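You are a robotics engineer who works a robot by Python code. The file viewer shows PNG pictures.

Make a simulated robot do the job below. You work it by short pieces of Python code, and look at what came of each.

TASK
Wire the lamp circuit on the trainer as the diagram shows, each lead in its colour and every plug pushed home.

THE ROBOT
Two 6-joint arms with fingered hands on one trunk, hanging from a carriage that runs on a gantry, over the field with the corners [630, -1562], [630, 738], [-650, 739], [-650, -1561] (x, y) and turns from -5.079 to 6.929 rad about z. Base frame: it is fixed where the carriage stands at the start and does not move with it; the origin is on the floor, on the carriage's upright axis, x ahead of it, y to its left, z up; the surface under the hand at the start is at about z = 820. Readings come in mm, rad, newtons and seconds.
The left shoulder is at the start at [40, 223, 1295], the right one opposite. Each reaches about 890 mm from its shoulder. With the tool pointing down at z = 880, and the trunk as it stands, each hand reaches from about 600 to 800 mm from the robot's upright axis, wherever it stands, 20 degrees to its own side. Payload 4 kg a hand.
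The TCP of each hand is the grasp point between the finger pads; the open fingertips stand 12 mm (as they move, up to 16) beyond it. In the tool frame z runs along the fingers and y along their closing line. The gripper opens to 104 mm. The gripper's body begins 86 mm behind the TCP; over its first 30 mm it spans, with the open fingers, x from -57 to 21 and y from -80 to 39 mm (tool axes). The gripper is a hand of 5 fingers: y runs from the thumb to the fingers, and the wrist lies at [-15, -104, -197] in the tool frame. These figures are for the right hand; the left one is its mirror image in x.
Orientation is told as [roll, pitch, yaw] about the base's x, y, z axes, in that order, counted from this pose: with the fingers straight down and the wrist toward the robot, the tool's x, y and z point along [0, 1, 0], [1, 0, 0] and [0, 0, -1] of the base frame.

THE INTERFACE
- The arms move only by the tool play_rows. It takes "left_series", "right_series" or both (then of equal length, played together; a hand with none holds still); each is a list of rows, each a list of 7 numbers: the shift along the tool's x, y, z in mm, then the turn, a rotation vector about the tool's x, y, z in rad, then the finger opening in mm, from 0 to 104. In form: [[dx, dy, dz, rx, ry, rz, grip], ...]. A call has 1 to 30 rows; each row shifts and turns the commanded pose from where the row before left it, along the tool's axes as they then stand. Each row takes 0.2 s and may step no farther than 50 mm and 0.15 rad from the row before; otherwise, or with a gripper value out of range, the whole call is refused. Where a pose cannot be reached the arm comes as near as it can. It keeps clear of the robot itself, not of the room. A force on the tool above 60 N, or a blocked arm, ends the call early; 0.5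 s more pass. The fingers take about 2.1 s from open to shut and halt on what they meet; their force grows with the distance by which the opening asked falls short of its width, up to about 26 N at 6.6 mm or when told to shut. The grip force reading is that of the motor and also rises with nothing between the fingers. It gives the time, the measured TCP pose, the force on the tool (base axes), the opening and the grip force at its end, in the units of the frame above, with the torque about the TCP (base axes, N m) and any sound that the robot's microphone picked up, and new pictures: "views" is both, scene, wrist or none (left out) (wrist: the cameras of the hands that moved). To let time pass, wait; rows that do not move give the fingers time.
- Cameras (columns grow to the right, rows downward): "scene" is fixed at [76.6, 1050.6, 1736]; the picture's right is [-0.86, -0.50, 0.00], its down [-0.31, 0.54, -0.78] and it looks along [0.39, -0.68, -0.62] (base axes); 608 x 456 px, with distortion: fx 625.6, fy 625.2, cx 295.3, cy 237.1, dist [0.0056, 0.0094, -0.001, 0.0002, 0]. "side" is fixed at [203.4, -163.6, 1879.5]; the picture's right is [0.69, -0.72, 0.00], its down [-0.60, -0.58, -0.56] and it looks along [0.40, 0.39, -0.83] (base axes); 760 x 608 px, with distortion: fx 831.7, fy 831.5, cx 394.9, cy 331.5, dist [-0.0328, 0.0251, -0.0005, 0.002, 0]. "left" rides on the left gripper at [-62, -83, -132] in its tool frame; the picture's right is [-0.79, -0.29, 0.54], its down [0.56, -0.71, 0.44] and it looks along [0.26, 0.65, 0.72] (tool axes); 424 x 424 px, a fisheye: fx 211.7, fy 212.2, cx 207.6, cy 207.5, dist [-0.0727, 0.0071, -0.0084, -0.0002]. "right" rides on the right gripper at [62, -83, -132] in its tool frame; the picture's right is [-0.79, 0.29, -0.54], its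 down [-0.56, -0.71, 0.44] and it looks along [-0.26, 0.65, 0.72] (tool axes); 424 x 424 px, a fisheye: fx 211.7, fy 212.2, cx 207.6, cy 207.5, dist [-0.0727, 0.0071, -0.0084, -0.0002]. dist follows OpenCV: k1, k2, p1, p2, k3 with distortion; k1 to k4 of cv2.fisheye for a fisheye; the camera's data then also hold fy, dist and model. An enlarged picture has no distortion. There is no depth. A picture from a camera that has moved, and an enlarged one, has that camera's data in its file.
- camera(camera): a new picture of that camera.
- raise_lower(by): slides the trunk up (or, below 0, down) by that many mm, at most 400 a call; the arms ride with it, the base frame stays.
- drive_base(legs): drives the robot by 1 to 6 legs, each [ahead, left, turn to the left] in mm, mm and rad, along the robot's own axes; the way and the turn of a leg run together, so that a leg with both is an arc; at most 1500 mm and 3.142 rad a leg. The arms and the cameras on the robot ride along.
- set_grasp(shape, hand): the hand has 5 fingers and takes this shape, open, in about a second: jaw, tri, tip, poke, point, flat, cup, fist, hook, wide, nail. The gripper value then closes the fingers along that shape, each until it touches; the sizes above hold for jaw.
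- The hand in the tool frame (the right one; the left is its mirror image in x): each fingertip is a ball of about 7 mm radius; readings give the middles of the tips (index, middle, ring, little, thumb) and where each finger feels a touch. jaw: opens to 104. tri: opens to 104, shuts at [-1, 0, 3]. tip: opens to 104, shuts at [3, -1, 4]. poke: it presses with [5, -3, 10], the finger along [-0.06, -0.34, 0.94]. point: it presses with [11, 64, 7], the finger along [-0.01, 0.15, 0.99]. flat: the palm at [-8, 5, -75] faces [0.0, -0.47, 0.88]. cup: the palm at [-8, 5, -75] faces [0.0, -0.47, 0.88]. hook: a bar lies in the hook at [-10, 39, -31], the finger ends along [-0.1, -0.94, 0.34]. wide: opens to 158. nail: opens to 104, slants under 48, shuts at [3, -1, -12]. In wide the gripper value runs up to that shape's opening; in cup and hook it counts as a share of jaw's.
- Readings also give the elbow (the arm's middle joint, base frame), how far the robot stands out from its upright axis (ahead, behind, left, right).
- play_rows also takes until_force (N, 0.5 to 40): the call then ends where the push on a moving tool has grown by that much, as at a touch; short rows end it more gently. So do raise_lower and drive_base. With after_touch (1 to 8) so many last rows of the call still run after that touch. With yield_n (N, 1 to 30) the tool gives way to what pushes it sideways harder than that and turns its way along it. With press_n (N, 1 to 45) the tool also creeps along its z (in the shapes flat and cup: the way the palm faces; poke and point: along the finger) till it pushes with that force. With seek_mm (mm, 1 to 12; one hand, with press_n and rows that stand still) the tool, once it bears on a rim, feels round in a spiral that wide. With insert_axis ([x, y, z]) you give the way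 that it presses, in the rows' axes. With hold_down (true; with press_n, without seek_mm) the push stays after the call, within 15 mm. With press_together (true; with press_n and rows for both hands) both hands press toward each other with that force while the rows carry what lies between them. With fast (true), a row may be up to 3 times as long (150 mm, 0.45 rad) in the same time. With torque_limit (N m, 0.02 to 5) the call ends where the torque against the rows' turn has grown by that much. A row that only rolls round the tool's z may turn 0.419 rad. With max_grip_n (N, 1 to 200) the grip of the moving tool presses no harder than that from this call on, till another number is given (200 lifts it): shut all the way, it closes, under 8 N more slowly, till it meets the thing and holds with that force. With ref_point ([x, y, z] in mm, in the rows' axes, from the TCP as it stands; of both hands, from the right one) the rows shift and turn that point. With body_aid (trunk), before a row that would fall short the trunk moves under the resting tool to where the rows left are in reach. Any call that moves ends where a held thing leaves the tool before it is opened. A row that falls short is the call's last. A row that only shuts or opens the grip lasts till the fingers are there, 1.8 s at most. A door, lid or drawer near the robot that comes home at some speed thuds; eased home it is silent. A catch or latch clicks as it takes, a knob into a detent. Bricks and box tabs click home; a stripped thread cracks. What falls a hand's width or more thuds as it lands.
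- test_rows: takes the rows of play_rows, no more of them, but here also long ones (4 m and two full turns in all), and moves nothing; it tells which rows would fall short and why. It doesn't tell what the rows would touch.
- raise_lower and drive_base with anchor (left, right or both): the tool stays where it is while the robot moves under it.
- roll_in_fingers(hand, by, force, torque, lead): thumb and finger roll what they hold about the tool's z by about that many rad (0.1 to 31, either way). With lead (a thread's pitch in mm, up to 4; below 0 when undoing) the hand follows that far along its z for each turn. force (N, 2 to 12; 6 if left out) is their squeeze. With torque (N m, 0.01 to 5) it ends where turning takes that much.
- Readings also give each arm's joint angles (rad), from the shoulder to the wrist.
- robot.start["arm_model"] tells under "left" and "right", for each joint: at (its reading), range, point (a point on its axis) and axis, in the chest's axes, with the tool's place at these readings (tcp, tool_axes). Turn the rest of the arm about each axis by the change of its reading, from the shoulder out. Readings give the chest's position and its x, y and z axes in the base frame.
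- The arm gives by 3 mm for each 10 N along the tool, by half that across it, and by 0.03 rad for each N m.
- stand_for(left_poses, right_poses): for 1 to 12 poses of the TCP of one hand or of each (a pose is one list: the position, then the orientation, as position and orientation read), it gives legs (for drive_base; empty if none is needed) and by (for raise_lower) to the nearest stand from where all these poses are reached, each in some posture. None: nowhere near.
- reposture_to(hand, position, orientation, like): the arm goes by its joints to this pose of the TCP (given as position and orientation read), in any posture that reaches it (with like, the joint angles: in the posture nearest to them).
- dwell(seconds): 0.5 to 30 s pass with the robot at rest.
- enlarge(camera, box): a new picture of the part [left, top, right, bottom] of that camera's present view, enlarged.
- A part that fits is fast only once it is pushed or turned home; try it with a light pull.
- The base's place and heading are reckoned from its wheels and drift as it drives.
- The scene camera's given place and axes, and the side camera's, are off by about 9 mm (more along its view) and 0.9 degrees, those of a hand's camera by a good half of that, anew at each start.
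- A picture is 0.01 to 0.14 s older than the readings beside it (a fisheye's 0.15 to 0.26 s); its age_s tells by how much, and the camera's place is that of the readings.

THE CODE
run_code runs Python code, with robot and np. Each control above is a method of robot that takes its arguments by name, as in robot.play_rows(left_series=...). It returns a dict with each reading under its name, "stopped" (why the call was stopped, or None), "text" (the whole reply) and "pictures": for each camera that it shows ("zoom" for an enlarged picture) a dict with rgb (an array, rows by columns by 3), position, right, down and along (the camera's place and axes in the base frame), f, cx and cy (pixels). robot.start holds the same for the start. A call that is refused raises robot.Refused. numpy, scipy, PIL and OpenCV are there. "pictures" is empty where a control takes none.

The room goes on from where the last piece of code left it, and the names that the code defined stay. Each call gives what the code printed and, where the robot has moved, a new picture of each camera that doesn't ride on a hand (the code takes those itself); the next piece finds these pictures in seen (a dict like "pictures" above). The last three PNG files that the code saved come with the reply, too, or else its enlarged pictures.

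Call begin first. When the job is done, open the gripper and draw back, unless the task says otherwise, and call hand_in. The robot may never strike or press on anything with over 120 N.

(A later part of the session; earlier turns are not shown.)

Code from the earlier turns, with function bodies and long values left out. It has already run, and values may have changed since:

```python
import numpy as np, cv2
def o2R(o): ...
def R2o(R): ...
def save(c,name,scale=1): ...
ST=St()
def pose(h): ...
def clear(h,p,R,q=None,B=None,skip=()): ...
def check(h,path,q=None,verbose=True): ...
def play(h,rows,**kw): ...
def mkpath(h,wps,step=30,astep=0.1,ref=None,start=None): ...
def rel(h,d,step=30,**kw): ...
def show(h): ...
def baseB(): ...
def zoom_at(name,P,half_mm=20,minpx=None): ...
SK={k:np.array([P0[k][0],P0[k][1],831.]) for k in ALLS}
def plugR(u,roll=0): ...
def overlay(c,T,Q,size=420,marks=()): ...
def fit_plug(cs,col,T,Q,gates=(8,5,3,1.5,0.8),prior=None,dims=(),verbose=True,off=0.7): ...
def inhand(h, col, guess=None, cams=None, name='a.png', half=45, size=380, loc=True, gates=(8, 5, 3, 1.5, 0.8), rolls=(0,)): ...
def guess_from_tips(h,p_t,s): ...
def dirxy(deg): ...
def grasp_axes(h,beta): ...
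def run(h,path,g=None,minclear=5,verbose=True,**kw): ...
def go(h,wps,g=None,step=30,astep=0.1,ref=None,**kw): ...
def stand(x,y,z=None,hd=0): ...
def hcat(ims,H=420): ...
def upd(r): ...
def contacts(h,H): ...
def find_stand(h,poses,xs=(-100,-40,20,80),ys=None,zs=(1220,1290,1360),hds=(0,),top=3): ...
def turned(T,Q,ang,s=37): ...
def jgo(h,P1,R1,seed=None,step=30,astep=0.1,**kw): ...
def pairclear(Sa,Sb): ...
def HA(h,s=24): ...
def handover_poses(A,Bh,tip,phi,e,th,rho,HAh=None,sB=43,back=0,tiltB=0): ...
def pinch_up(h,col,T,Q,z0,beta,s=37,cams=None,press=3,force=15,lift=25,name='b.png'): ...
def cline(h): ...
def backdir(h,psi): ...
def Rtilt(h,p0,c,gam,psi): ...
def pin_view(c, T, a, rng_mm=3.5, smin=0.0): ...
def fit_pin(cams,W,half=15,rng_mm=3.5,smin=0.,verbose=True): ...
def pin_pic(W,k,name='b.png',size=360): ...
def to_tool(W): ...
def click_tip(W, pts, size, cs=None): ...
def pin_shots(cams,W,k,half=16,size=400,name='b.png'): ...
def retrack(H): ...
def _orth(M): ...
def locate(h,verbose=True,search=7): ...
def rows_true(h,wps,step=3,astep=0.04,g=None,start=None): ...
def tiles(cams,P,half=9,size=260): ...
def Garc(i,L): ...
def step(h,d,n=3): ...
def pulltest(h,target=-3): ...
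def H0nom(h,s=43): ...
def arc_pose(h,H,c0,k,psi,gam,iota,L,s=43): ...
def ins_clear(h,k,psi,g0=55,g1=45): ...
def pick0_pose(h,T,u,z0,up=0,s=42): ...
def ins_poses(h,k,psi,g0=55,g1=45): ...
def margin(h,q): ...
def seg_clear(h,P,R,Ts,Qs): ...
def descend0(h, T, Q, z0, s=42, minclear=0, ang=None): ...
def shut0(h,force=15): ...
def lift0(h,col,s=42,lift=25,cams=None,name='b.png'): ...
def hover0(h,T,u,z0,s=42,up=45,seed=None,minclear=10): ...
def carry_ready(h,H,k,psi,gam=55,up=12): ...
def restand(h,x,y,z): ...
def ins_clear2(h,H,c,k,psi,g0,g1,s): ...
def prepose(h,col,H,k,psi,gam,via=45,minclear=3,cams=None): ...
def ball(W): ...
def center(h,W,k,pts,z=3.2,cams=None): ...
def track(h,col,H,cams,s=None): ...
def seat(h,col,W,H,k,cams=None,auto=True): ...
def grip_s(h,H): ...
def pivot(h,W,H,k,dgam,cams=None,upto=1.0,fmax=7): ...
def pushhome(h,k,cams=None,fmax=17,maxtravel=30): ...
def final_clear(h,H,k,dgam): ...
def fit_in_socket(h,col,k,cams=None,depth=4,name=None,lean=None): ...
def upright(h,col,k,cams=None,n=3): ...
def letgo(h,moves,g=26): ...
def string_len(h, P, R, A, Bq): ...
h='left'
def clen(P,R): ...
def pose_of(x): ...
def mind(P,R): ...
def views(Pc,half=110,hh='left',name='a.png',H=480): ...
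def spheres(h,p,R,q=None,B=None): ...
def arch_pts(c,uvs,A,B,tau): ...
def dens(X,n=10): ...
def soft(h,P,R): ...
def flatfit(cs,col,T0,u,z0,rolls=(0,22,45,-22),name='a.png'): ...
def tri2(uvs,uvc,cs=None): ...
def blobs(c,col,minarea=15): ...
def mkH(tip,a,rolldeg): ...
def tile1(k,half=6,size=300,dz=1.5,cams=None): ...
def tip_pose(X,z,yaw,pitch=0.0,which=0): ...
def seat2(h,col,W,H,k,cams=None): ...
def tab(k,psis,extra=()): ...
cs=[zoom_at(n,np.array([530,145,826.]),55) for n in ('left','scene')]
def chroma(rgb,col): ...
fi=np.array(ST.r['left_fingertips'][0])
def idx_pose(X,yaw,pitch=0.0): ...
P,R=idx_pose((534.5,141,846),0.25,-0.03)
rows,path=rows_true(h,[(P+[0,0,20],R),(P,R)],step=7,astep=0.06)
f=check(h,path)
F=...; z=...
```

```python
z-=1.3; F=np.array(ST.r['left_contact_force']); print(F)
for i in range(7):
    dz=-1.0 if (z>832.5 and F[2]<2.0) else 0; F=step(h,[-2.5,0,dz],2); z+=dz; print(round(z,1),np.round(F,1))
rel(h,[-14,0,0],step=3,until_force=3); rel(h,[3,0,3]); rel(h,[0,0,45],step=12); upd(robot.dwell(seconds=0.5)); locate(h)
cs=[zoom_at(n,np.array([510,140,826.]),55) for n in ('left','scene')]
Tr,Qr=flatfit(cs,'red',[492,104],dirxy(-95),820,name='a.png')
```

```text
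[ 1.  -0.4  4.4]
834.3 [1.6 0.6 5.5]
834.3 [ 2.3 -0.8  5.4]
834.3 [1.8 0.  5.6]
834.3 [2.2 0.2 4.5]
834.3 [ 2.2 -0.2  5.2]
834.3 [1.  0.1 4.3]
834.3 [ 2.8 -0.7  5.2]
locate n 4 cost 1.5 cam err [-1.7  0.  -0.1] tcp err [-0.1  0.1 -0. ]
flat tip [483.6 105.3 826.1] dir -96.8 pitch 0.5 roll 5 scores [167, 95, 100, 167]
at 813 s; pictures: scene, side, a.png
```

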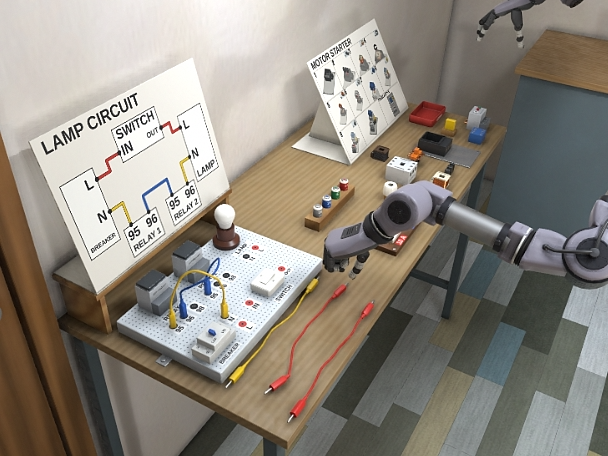

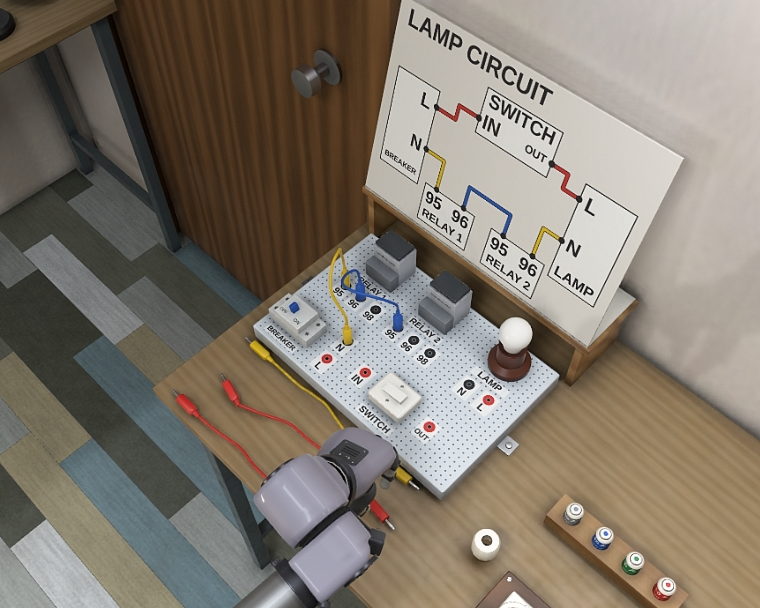

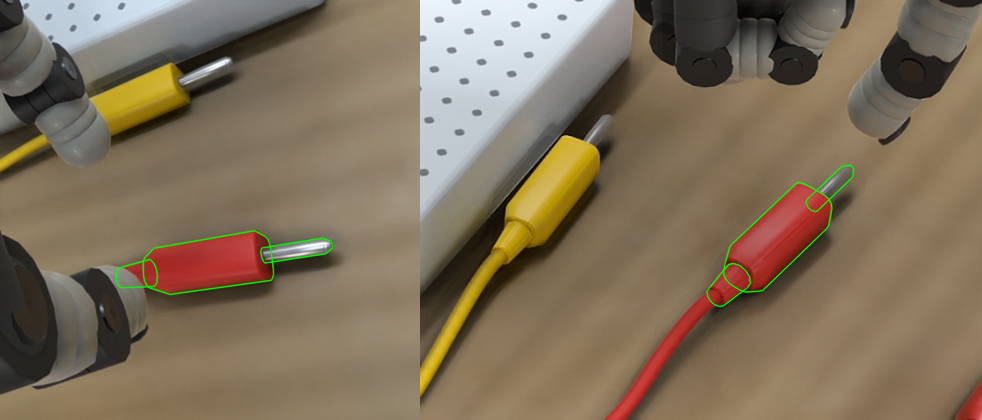

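```python
def lift1(h,col,s=41,lift=25,cams=None,name='b.png'):
    rel(h,[0,0,8],step=2.7); rel(h,[0,0,lift-8],step=6); upd(robot.dwell(seconds=0.5)); show(h)
    g=guess_from_tips(h,grasp_axes(h,0.0)[0],s); g=(g[0]+[0,0,3.0],g[1])
    W,H=inhand(h,col,g,name=name,cams=cams or (h,'scene'),size=400,gates=(3,2,1.2,0.8),half=38); contacts(h,H); return W,H
descend0(h,Tr,Qr,820,41); shut0(h,15); W,H=lift1(h,'red')
P,R=pose(h)
ps=[(np.array(x,float),R) for x in ((485,200,960),(475,350,1050),(475,350,1170),(560,150,1170),(660,60,1135),(660,220,1030))]
r1=find_stand(h,ps,xs=(-100,-60,-20,20,60),ys=[-400,-340,-280,-220,-160],zs=(1400,1460))
```

```text
check: fails 0 margin 0.86 jump 0.05 clear (3.3, 'table', 'h0') q [ 0.09  0.72  1.51  0.61 -0.96  0.16]
  down 0 tcp z 11.7 Fz 2.4 touch [None, None, None, None, [-4.4, -23.5, 12.5]]
  shut: gf 15.4 w 7.0 [-5.9, 7.6, 3.4] [2.2, -13.3, 2.0]
left [490.4, 147.6, 855.0] [0.009, -0.016, 0.166] F [0.1, -0.32, 0.11] w 7.2 gf 14.5 tips [-5.9, 7.6, 3.4] [-0.9, -13.3, 2.4] [('left_touch', [[-4.6, 3.2, 3.8], None, None, None, [-1.9, -7.4, 2.7]])]
locate n 3 cost 2.1 cam err [-1.1 -0.9 -1.5] tcp err [ 0.  -0.2  1. ]
fit tip [483.2 104.3 849.2] axis [-0.112 -0.994 -0.008] n [104, 90] rms [0.24, 0.18] off [ 0.1  0.1 -0.1 -0. ] 
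in tool: tip [-41.5 -14.3   6.2] axis [-0.961 -0.275 -0.006] grip at s=39.7 off axis 3.6 world tip [483.2 104.3 849.2] [-0.112 -0.994 -0.008]
plug frame:  index c[-40.2  11.6   1.6] t[-40.3   7.    1.8] thumb c[-39.3  -9.6   5.2] t[-39.9  -3.7   4.2] gf 14.5
now -0.13 [(0.27, (-20, -280, 0, 1400)), (0.24, (-20, -280, 0, 1460)), (0.13, (-60, -220, 0, 1400))]
at 820 s; pictures: scene, side, b.png
```

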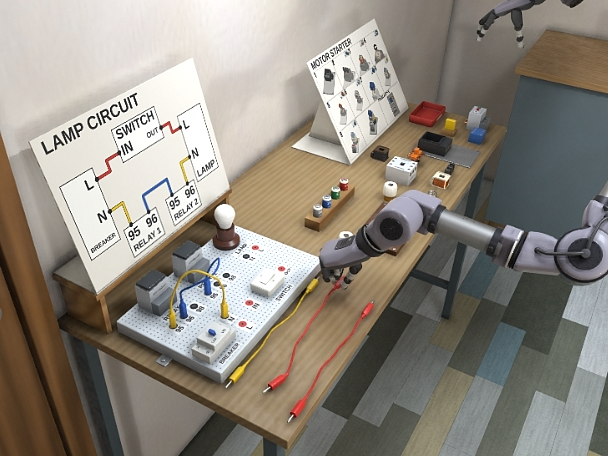

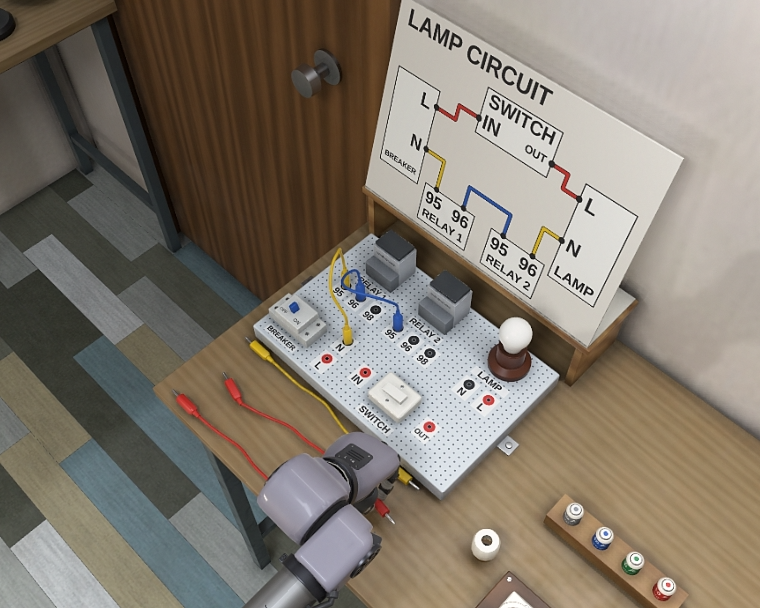

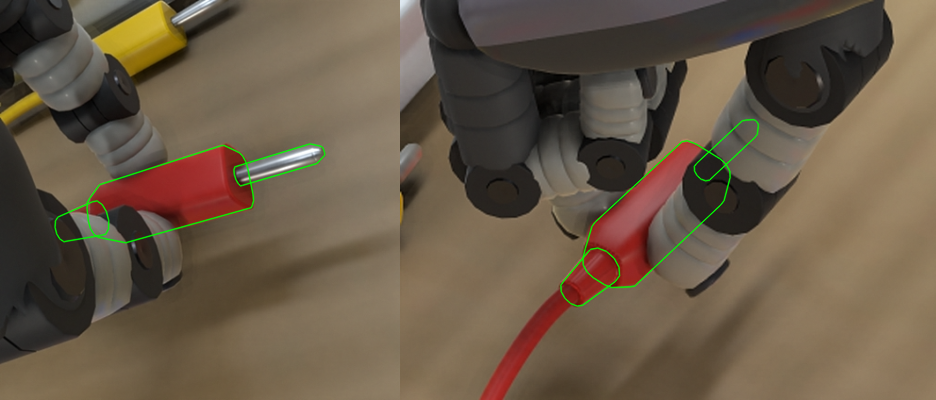

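```python
P,R=pose(h)
go(h,[(np.array([487,165,920.]),R)],step=8)
restand(h,-20,-280,1400)
nb=np.array([470,386,826.])
wps=[(np.array([483,205,985.]),R),(np.array([478,275,1032.]),R),(np.array([474,340,1050.]),R),(np.array([472,345,1125.]),R)]
go(h,wps,step=7); upd(robot.raise_lower(by=50,until_force=4)); upd(robot.dwell(seconds=1.5)); show(h)
views([480,380,980],190,hh=None)
```

```text
check: fails 0 margin 0.84 jump 0.02 clear (31.8, 'table', 'h0') q [ 0.05  0.94  1.67  0.76 -1.05  0.29]
stand [ -19.7   -280.6     -0.001 1397.7  ]
check: fails 0 margin 0.64 jump 0.03 clear (88.3, 'board', 'h0') q [-0.04  1.35  1.66  1.14 -0.92  0.33]
left [472.2, 343.7, 1173.0] [0.009, -0.016, 0.167] F [0.15, 0.04, -0.34] w 7.1 gf 15.2 tips [-5.9, 7.6, 3.4] [0.5, -12.3, 2.5] [('left_touch', [[-4.8, 2.8, 4.2], None, None, None, [-2.5, -8.3, 3.0]])]
at 843 s; pictures: scene, side, a.png
```

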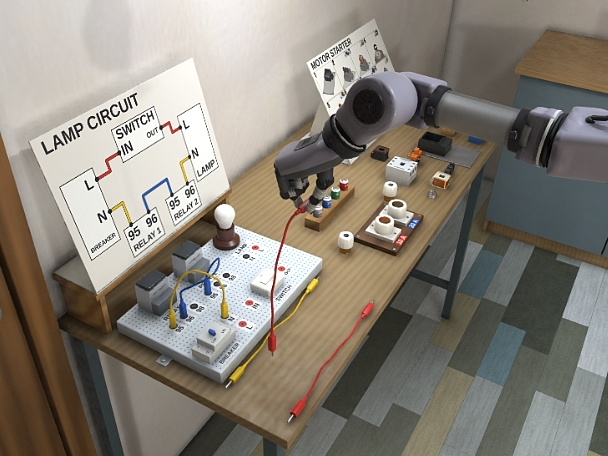

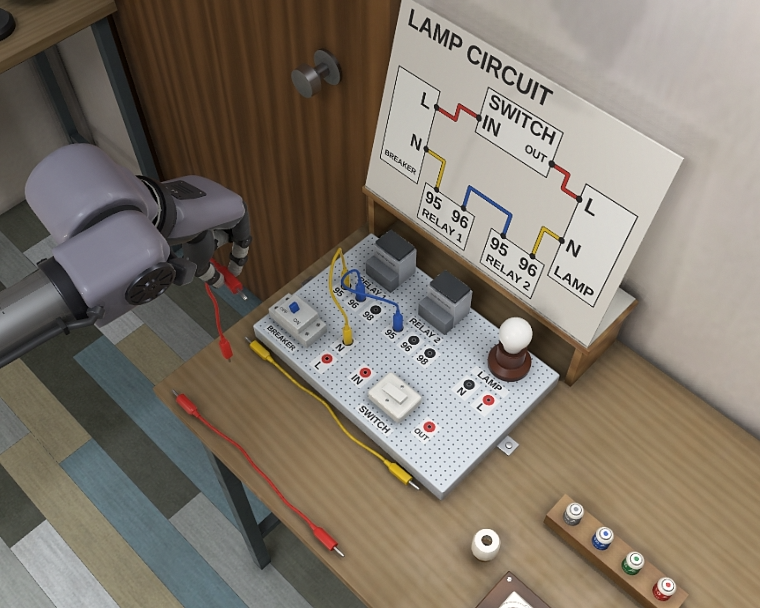

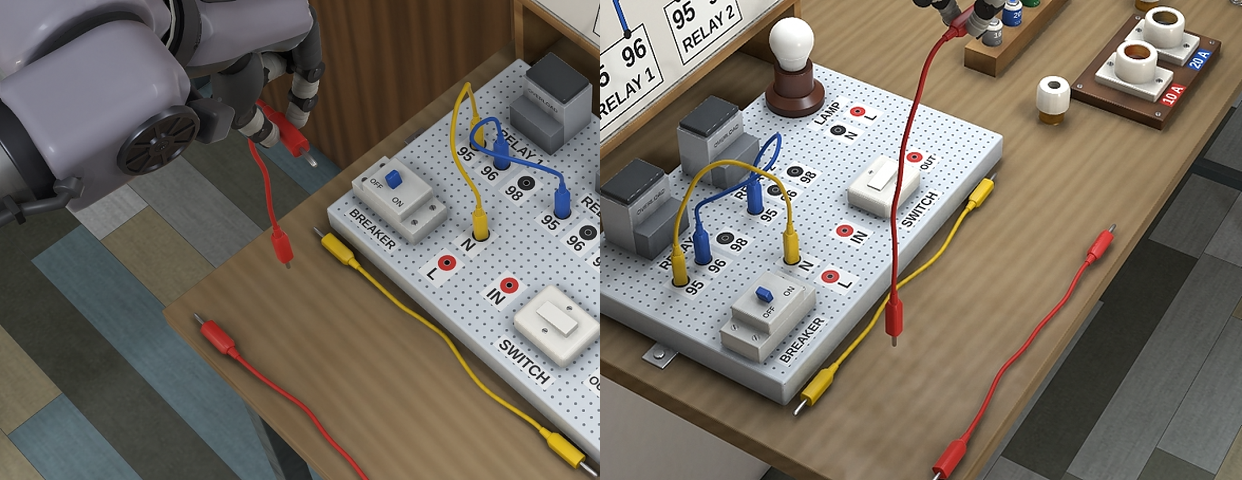

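```python
Xt=tri2((229,366),(273,356)); P,R=pose(h); dang=Xt-P; print(Xt,dang)
tgt=np.array([685,112,888.])-dang; print(tgt)
go(h,[(np.array([500,200,tgt[2]]),R),(np.array([570,tgt[1]+10,tgt[2]]),R)],step=8)
upd(robot.drive_base(legs=[[float(tgt[0]-570),-10.,0]],until_force=5)); upd(robot.dwell(seconds=2)); show(h); print(baseB())
c1=zoom_at('side',np.array([685,112,915.]),50); c2=zoom_at('scene',np.array([685,112,915.]),50)
T,Q=fit_plug([c1,c2],'red',np.array([685,112,888.]),plugR([0,0,-1]),off=0.25,gates=(12,8,4,2,1)); save(hcat([overlay(c,T,Q,400) for c in (c1,c2)],400),'b.png')
```

```text
[478.323 416.626 890.74 ] [   6.123   72.926 -282.26 ]
[ 678.877   39.074 1170.26 ]
check: fails 0 margin 0.28 jump 0.04 clear (199.7, 'card', 'h5') q [ 0.54  0.13  1.8   0.02 -1.68  0.15]
left [677.7, 40.3, 1169.7] [0.009, -0.016, 0.167] F [-0.12, -0.11, -0.21] w 6.0 gf 15.2 tips [-5.9, 7.6, 3.4] [-0.2, -13.4, 3.1] [('left_touch', [[-4.7, 2.9, 4.4], None, None, None, [-0.6, -8.0, 3.0]])]
(89.4, -290.4, np.float64(-0.000899999757000118), 1445.6)
fit tip [683.3 114.7 887.9] axis [-0.025  0.01  -1.   ] n [133, 129] rms [0.47, 0.18] off [-0.  0. -0. -0.]
at 857 s; pictures: scene, side, b.png
```

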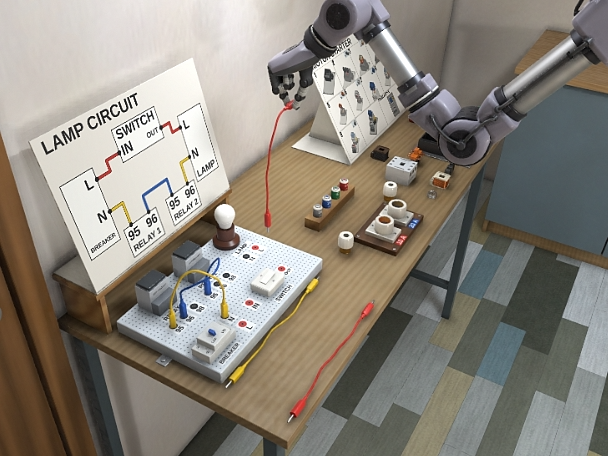

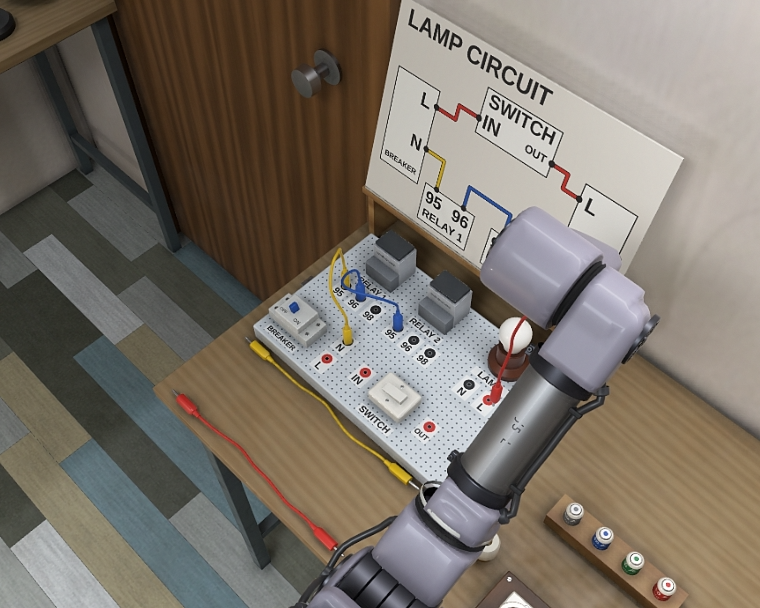

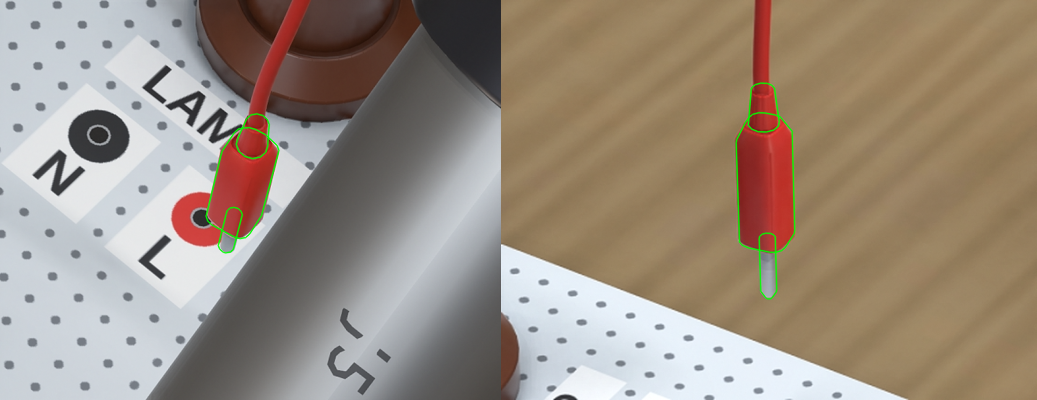

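```python
P,R=pose(h); P0=P+np.array([683,112,849.5])-T
wps=[(P0+[0,0,8],R),(P0,R),(P0+[-1,22,-3],R),(P0+[-3,48,-18],R),(P0+[-6,72,-50],R),(P0+[-10,95,-66],R),(P0+[-30,150,-85],R),(P0+[-55,190,-110],R)]
go(h,wps,step=5); upd(robot.dwell(seconds=0.5)); show(h)
W,H=inhand(h,'red',H,name='b.png',cams=(h,'scene'),size=300,gates=(3,2,1.2,0.8),half=38); contacts(h,H)
views([660,220,930],150,hh=None)
P,R=pose(h)
for psi in (-90,-80,-70,-60):
    ps=[carry_ready(h,H,'BL',psi,60,0),carry_ready(h,H,'BL',psi,60,40)]+ins_poses(h,'BL',psi,60,48)[2:]
    print(psi,clear(h,*ps[0])[:2],soft(h,*ps[0]),np.round(R2o(ps[0][1]),2))
    r2=find_stand(h,ps+[(P,R)],xs=(-120,-80,-40,0),ys=[-240,-180,-120,-60,0],zs=(1150,1200,1250)); print(np.round(r2[2][0],2),np.round(r2[2][-1],2))
```

```text
check: fails 0 margin 0.27 jump 0.01 clear (93.0, 'card', 'h5') q [ 0.17  0.65  1.56  0.53 -1.09  0.18]
left [621.0, 227.2, 1022.6] [0.009, -0.016, 0.167] F [-0.29, -0.16, 0.17] w 5.1 gf 15.5 tips [-6.3, 7.8, 4.1] [-0.5, -13.1, 2.7] [('left_touch', [[-4.9, 3.6, 3.8], None, None, None, [-0.7, -8.6, 2.2]])]
locate n 4 cost 1.2 cam err [ 0.6 -0.5  1.1] tcp err [-0.2  1.   0.7]
fit tip [ 614.9  186.  1015.8] axis [-0.087 -0.996 -0.025] n [87, 76] rms [0.28, 0.25] off [ 0.  -0.   0.   0.1] 
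in tool: tip [-40.7 -13.    6.8] axis [-0.968 -0.252  0.012] grip at s=38.7 off axis 3.0 world tip [ 614.9  186.  1015.8] [-0.087 -0.996 -0.025]
plug frame:  index c[-38.6  11.7  -0.1] t[-38.9   7.4   1.1] thumb c[-38.9  -9.3   5.7] t[-39.9  -4.9   5.3] gf 15.5
-90 [(10.3, 'plugBN', 'h7'), (16.9, 'breakerb', 'h8')] (17.8, 'y2', 'h7') [ 1.02 -0.25 -1.49]
now -1.00 [(0.33, (0, -180, 0, 1250)), (0.32, (-40, -180, 0, 1200)), (0.29, (-40, -120, 0, 1250))]
[ 0.49  0.82  0.93  1.98 -1.18 -2.47] [ 0.7   0.34  1.63  0.23 -1.68  0.14]
-80 [(10.1, 'plugBN', 'h0'), (17.1, 'breakerb', 'h8')] (18.9, 'y2', 'h0') [ 1.02 -0.25 -1.32]
now -1.00 [(0.42, (-40, -180, 0, 1250)), (0.39, (-80, -180, 0, 1200)), (0.37, (-80, -180, 0, 1150))]
[ 0.51  0.75  0.98  1.86 -0.97 -2.35] [ 0.81  0.28  1.43  0.17 -1.59  0.09]
-70 [(9.0, 'plugBN', 'h0'), (17.6, 'breakerb', 'h8')] (17.1, 'y2', 'h0') [ 1.02 -0.25 -1.14]
now -1.00 [(0.44, (-80, -240, 0, 1150)), (0.42, (-40, -180, 0, 1250)), (0.41, (0, -240, 0, 1250))]
[ 0.7   0.79  0.97  1.63 -0.92 -2.07] [ 1.18  0.35  1.04  0.19 -1.57 -0.05]
-60 [(8.4, 'plugBN', 'h0'), (18.1, 'breakerb', 'h7')] (16.2, 'y2', 'h0') [ 1.02 -0.25 -0.97]
now -1.00 [(0.5, (-80, -240, 0, 1200)), (0.44, (-80, -240, 0, 1150)), (0.43, (-40, -240, 0, 1250))]
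[ 0.56  0.73  1.06  1.5  -0.67 -1.94] [ 1.07  0.35  1.07  0.21 -1.5  -0.03]
at 870 s; pictures: scene, side, b.png, a.png
```

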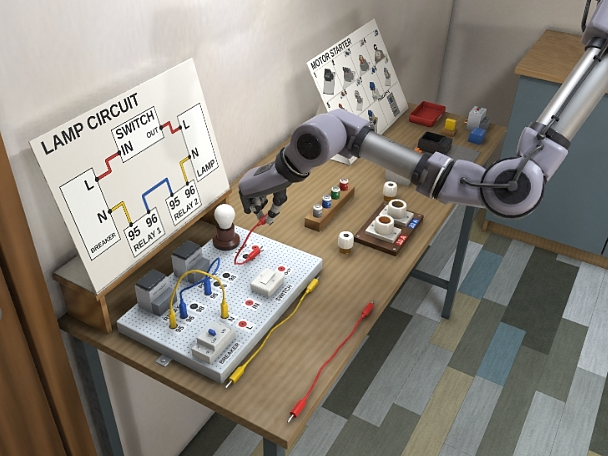

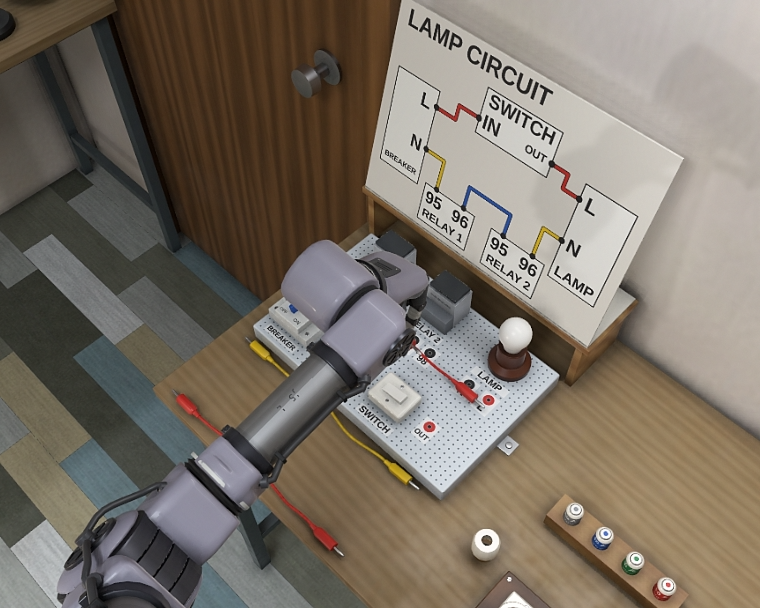

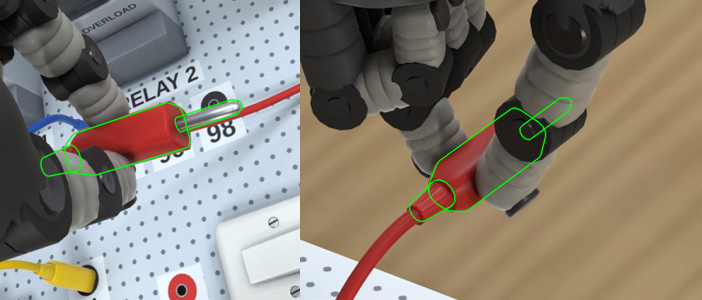

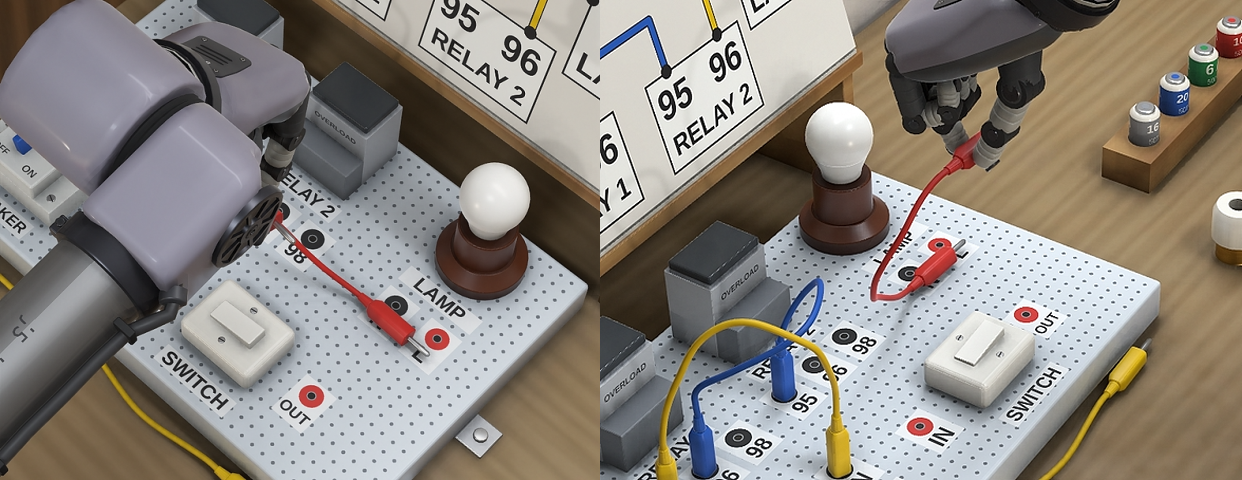

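```python
k='BL'; ST.cur=SK[k]
restand(h,-60,-210,1220)
PA,RA=carry_ready(h,H,k,-35,22,9); PB,RB=carry_ready(h,H,k,-66,52,9); P1,R1=carry_ready(h,H,k,-70,60,14)
wps=[(np.array([600,270,975.]),RA),(np.array([602,325,932.]),RB),(P1+[-3,-5,6],R1)]
path=mkpath(h,wps,9,0.07); print(min(soft(h,*x) for x in path))
run(h,path,minclear=6); upd(robot.dwell(seconds=0.5)); show(h)
W,H=inhand(h,'red',H,name='b.png',cams=(h,'scene','side'),size=380,gates=(3,2,1.2,0.8),half=38); contacts(h,H); print(ball(W)-SK[k])
views([630,290,890],130)
```

```text
stand [ -60.    -210.5      0.001 1220.9  ]
(19.3, 'y2', 'h0')
check: fails 0 margin 0.47 jump 0.15 clear (12.7, 'plugBN', 'h0') q [ 0.52  0.79  1.09  1.77 -0.85 -2.13]
left [608.7, 344.7, 909.4] [1.012, -0.275, -1.185] F [-0.33, -0.05, 0.34] w 6.2 gf 14.9 tips [-6.0, 7.7, 5.6] [1.4, -12.7, 2.9] [('left_touch', [[-4.6, 2.1, 4.4], None, None, None, [-1.6, -8.9, 2.3]])]
locate n 5 cost 2.6 cam err [-0.5 -2.2  0. ] tcp err [-2.2  1.3 -0. ]
fit tip [584.4 346.8 871.6] axis [-0.603 -0.069 -0.795] n [82, 81, 43] rms [0.37, 0.34, 0.42] off [-0.  -0.1 -0.1  0.  -0.   0. ] 
in tool: tip [-39.5 -18.9   0.8] axis [-0.922 -0.37  -0.116] grip at s=40.7 off axis 1.9 world tip [584.4 346.8 871.6] [-0.603 -0.069 -0.795]
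plug frame:  index c[-41.3  11.3  -4.6] t[-40.3   6.4  -1.4] thumb c[-40.2  -7.8   6. ] t[-38.8  -3.4   4.6] gf 14.9
[-8.385 -0.414 23.09 ]
at 884 s; pictures: scene, side, b.png, a.png
```

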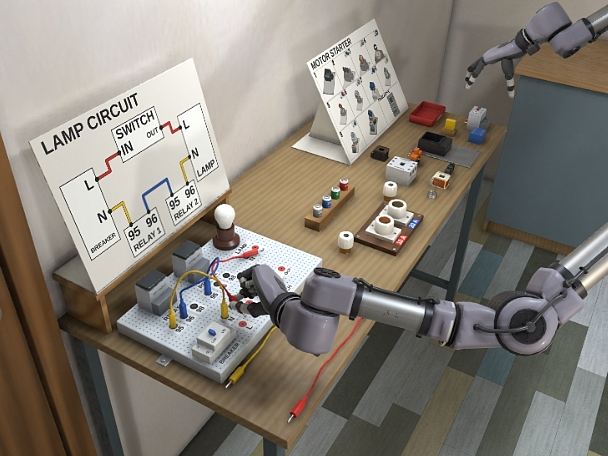

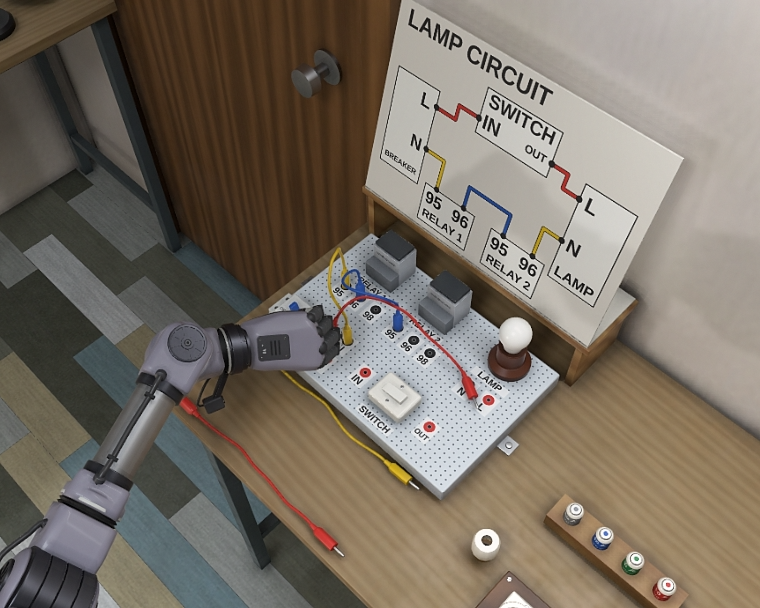

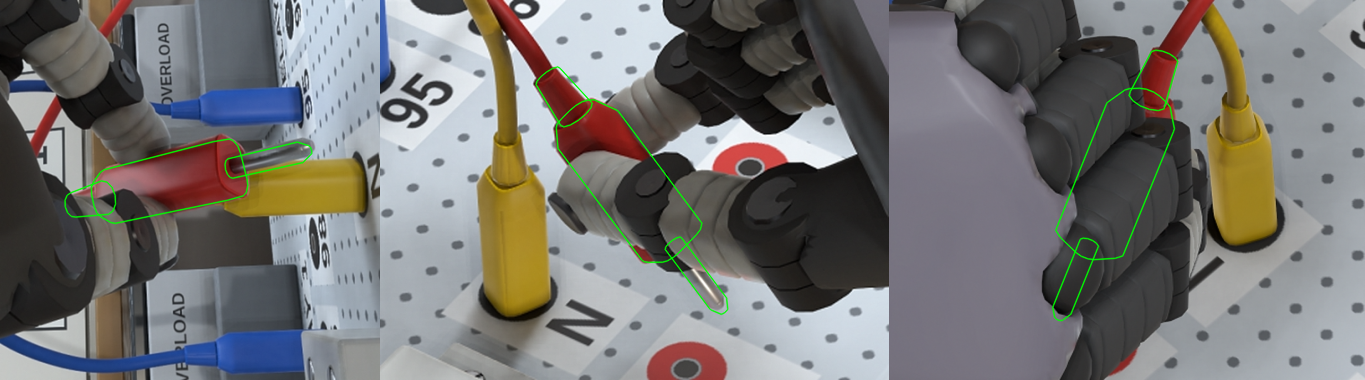

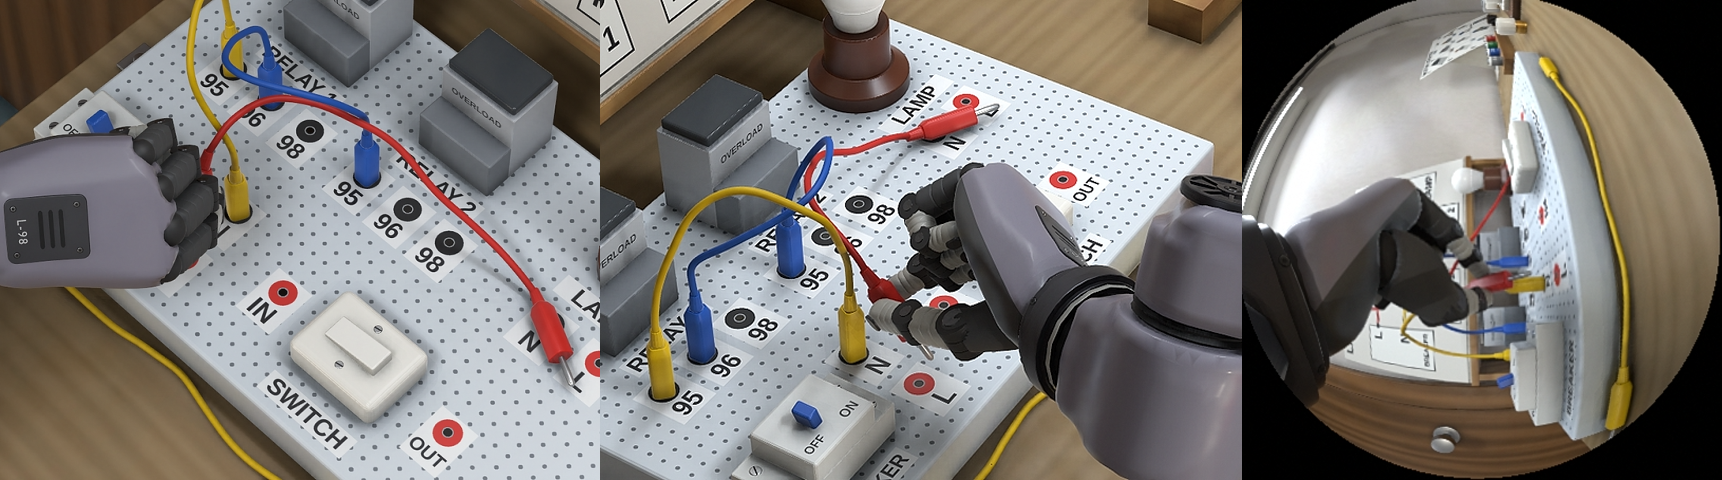

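```python
P1,R1=carry_ready(h,H,k,-72,59,5); print(clear(h,P1,R1)[:3],soft(h,P1,R1))
rows,path=rows_true(h,[(P1+[-2,0,8],R1),(P1,R1)],step=4,astep=0.05); f=check(h,path); assert f[0]==0 and f[3][0]>3
play(h,rows); upd(robot.dwell(seconds=0.5)); show(h)
W,H=inhand(h,'red',H,name='b.png',cams=(h,'scene','side'),size=400,gates=(2,1.2,0.8),half=40); contacts(h,H); print(ball(W)-SK[k])
pin_shots((h,'scene'),W,k,half=12,name='a.png')
```

```text
[(7.2, 'plugBN', 'h0'), (17.8, 'breakerb', 'h8'), (24.8, 'breaker', 'h9')] (13.6, 'y2', 'h0')
check: fails 0 margin 0.56 jump 0.08 clear (7.2, 'plugBN', 'h0') q [ 0.56  0.77  0.88  2.07 -0.86 -2.44]
left [610.7, 351.5, 894.6] [1.11, -0.405, -1.19] F [-0.25, -0.25, -0.14] w 6.3 gf 15.0 tips [-6.0, 7.7, 5.6] [0.2, -13.5, 3.0] [('left_touch', [[-5.2, 3.6, 4.0], None, None, None, [-2.0, -9.1, 2.5]])]
locate n 0 cost 0.0 cam err [0. 0. 0.] tcp err [ 1.8 -0.5  0.7]
fit tip [599.1 346.4 853.2] axis [-0.394 -0.195 -0.898] n [70, 67, 64] rms [0.24, 0.4, 0.38] off [-0.1 -0.1 -0.1  0.2  0.   0.1] 
in tool: tip [-40.7 -17.2   4.4] axis [-0.947 -0.322 -0.02 ] grip at s=40.4 off axis 1.7 world tip [599.1 346.4 853.2] [-0.394 -0.195 -0.898]
plug frame:  index c[-40.9  11.9  -3.8] t[-40.3   8.3  -1.1] thumb c[-39.9  -8.7   4.7] t[-39.2  -3.9   3.9] gf 15.0
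[ 5.892 -0.539  4.895]
at 887 s; pictures: scene, side, b.png, a.png
```

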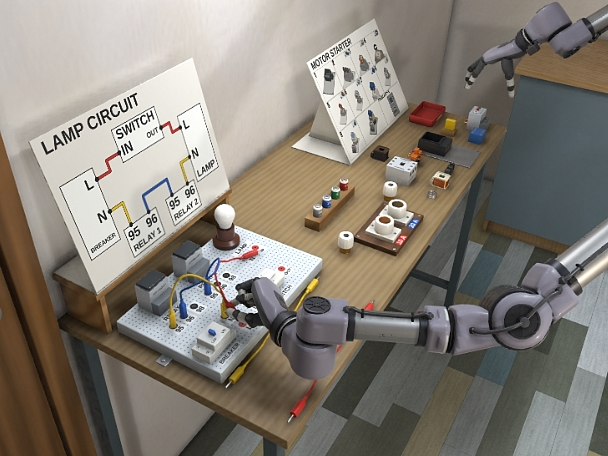

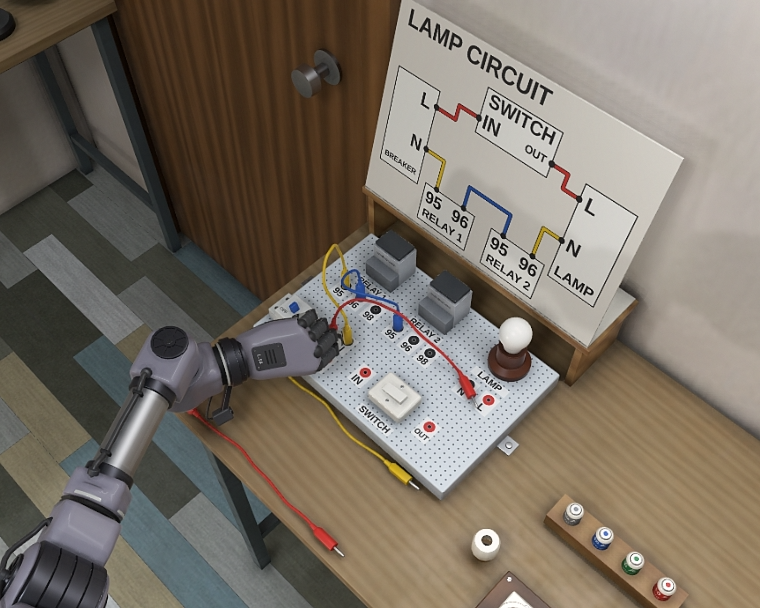

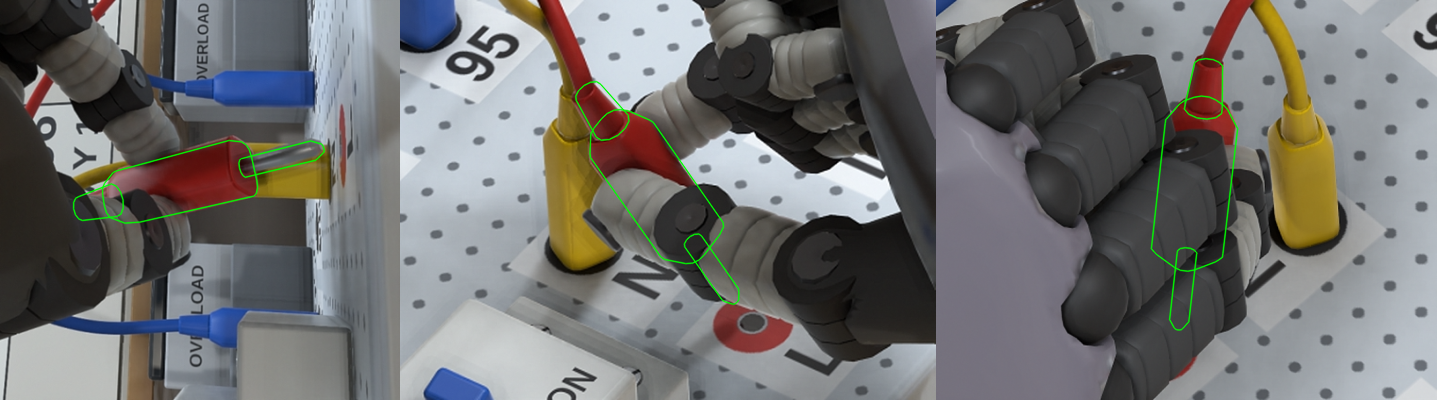

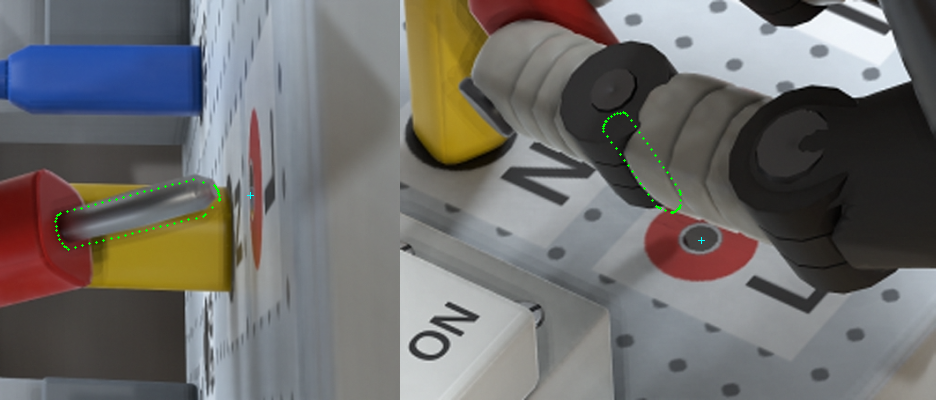

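```python
rel(h,[-5.4,0.3,-1.0],step=3); upd(robot.dwell(seconds=0.5))
W,H=inhand(h,'red',H,name=None,cams=(h,'scene','side'),gates=(1.8,1.2,0.8),half=40); print(ball(W)-SK[k])
W,H=seat2(h,'red',W,H,k)
```

```text
locate n 0 cost 0.0 cam err [0. 0. 0.] tcp err [-1.5 -0.2  0.2]
fit tip [589.8 347.3 854.6] axis [-0.464 -0.185 -0.866] n [71, 69, 65] rms [0.25, 0.49, 0.4] off [-0.2 -0.1 -0.1  0.3  0.1  0.1] 
in tool: tip [-40.9 -18.2   1.6] axis [-0.936 -0.34  -0.093] grip at s=41.0 off axis 1.8 world tip [589.8 347.3 854.6] [-0.464 -0.185 -0.866]
[-3.31   0.377  6.24 ]
[[-0.2, 0.2, 0.4], [-0.2, 0.0, 0.4], [-0.5, 0.6, 0.6], [-0.6, 0.4, 0.6], [0.0, 0.2, 1.8]]
probe [-0.3 -0.5  3. ]
locate n 0 cost 0.0 cam err [0. 0. 0.] tcp err [-0.8 -0.7  0.1]
fit tip [592.4 349.4 846.8] axis [-0.466 -0.135 -0.874] n [69, 67, 65] rms [0.28, 0.25, 0.39] off [-0.   0.2  0.  -0.   0.1  0.1] 
in tool: tip [-39.5 -18.7   1.8] axis [-0.918 -0.387 -0.087] grip at s=39.3 off axis 2.1 world tip [592.4 349.4 846.8] [-0.466 -0.135 -0.874]
plug frame:  index c[-39.9  11.   -1.1] t[-40.7   6.6  -0.5] thumb c[-38.6  -9.6   5. ] t[-38.7  -5.    4.3] gf 15.3
ball-socket [-0.7  2.4 -1.5]
at 895 s; pictures: scene, side, b.png, a.png
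```

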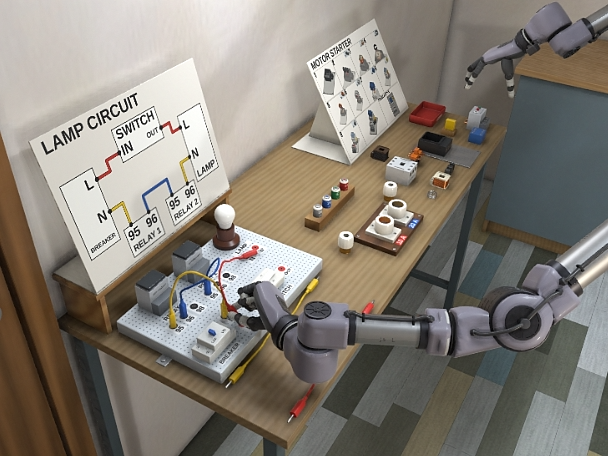

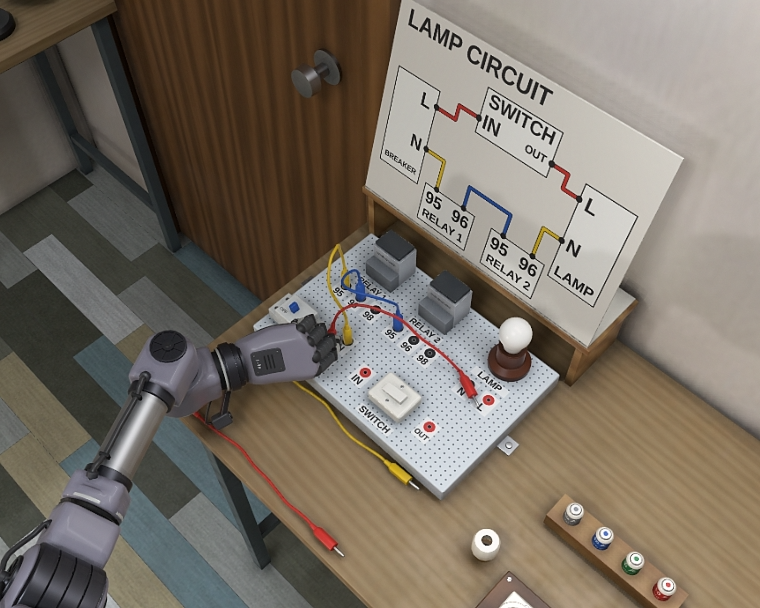

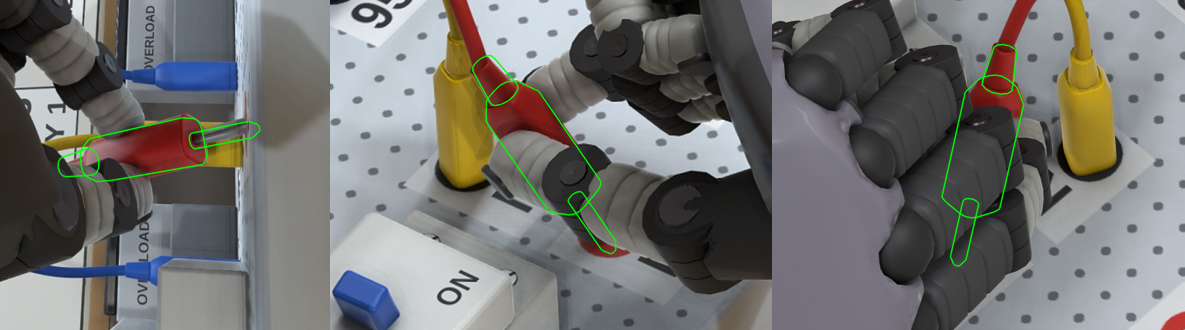

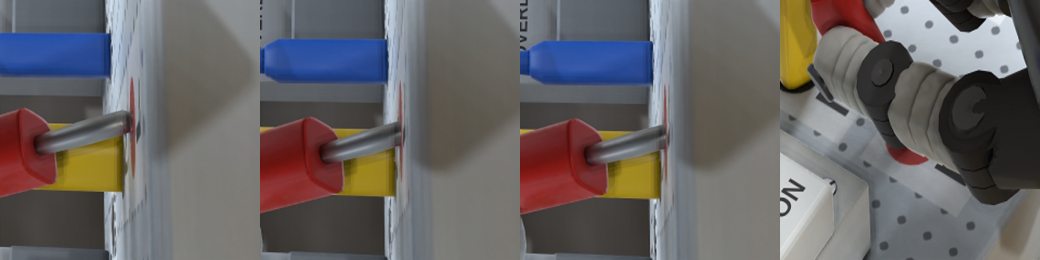

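```python
for dg in (12,16,20): print(dg,final_clear(h,H,k,dg))
pivot(h,W,H,k,16); show(h)
T,Q=fit_in_socket(h,'red',k,cams=(h,'scene'),depth=5,name='a.png'); contacts(h,to_tool((T,Q)))
```

```text
12 (True, array([ 0.5 ,  0.79,  1.  ,  1.87, -0.86, -2.09]), [(14.6, 'board', 'h7'), (18.8, 'breakerb', 'h8'), (26.1, 'plugBN', 'h0')])
16 (True, array([ 0.53,  0.78,  0.99,  1.79, -0.9 , -1.99]), [(14.6, 'board', 'h7'), (18.5, 'breakerb', 'h8'), (25.8, 'plugBN', 'h0')])
20 (True, array([ 0.57,  0.77,  0.97,  1.71, -0.94, -1.9 ]), [(14.6, 'board', 'h7'), (18.2, 'breakerb', 'h8'), (25.6, 'plugBN', 'h0')])
start incl 60 L 36.0 s 39.3
  incl 64 [1.38 0.74 1.95] 15.5
  incl 68 [1.99 1.17 1.49] 14.6
STOPPED: stopped in row 6 (left hand): the held thing left the tool; the commanded pose is now the measured one
Traceback (most recent call last):
  File "code163", line 2, in <module>
    pivot(h,W,H,k,16); show(h)
    ~~~~~^^^^^^^^^^^^
  File "code50", line 9, in upd
    if 'left the tool' in r['stopped'] and not getattr(ST,'allow_loss',False): raise Lost()
                                                                               ^^^^^^^^^^^^
Lost
at 900 s; pictures: scene, side
```

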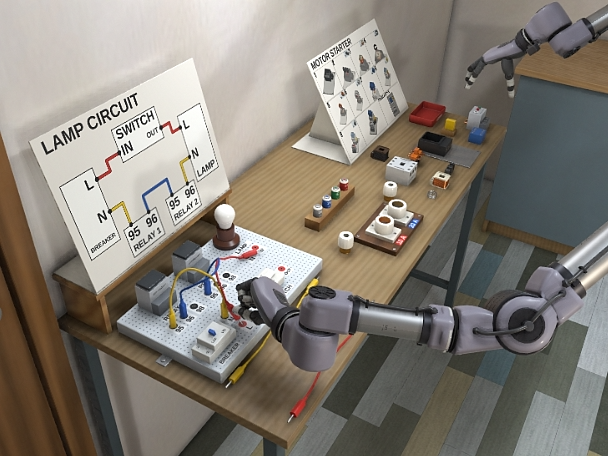

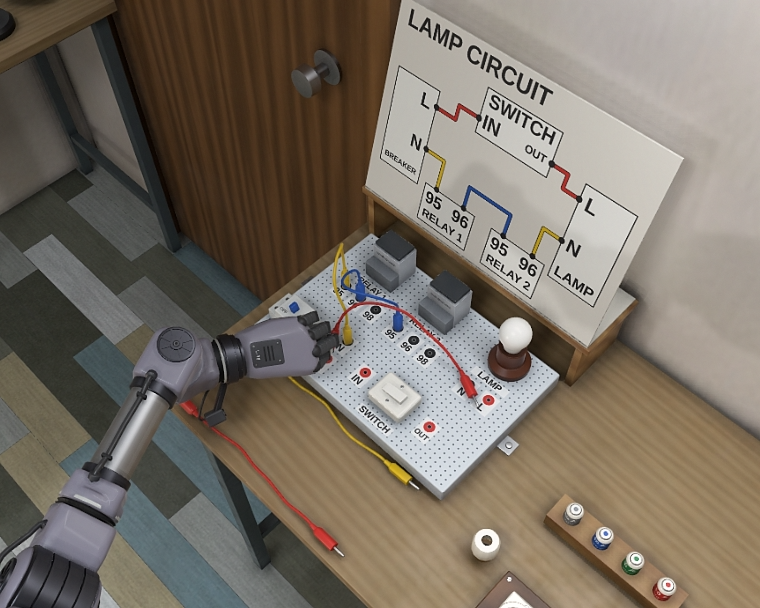

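```python
show(h); locate(h)
save(hcat([zoom_at(n,SK[k]+[10,0,25],42)['rgb'] for n in (h,'scene','side')],520),'a.png')
```

```text
left [602.7, 347.3, 889.1] [0.947, -0.411, -1.127] F [-0.69, -0.15, 0.7] w 0.1 gf 14.3 tips [-4.8, 1.7, 2.8] [3.4, -4.0, 2.6] []
locate n 1 cost 0.9 cam err [ 0.3  1.2 -0.7] tcp err [-2.5  1.2  0.5]
at 900 s; pictures: a.png
```

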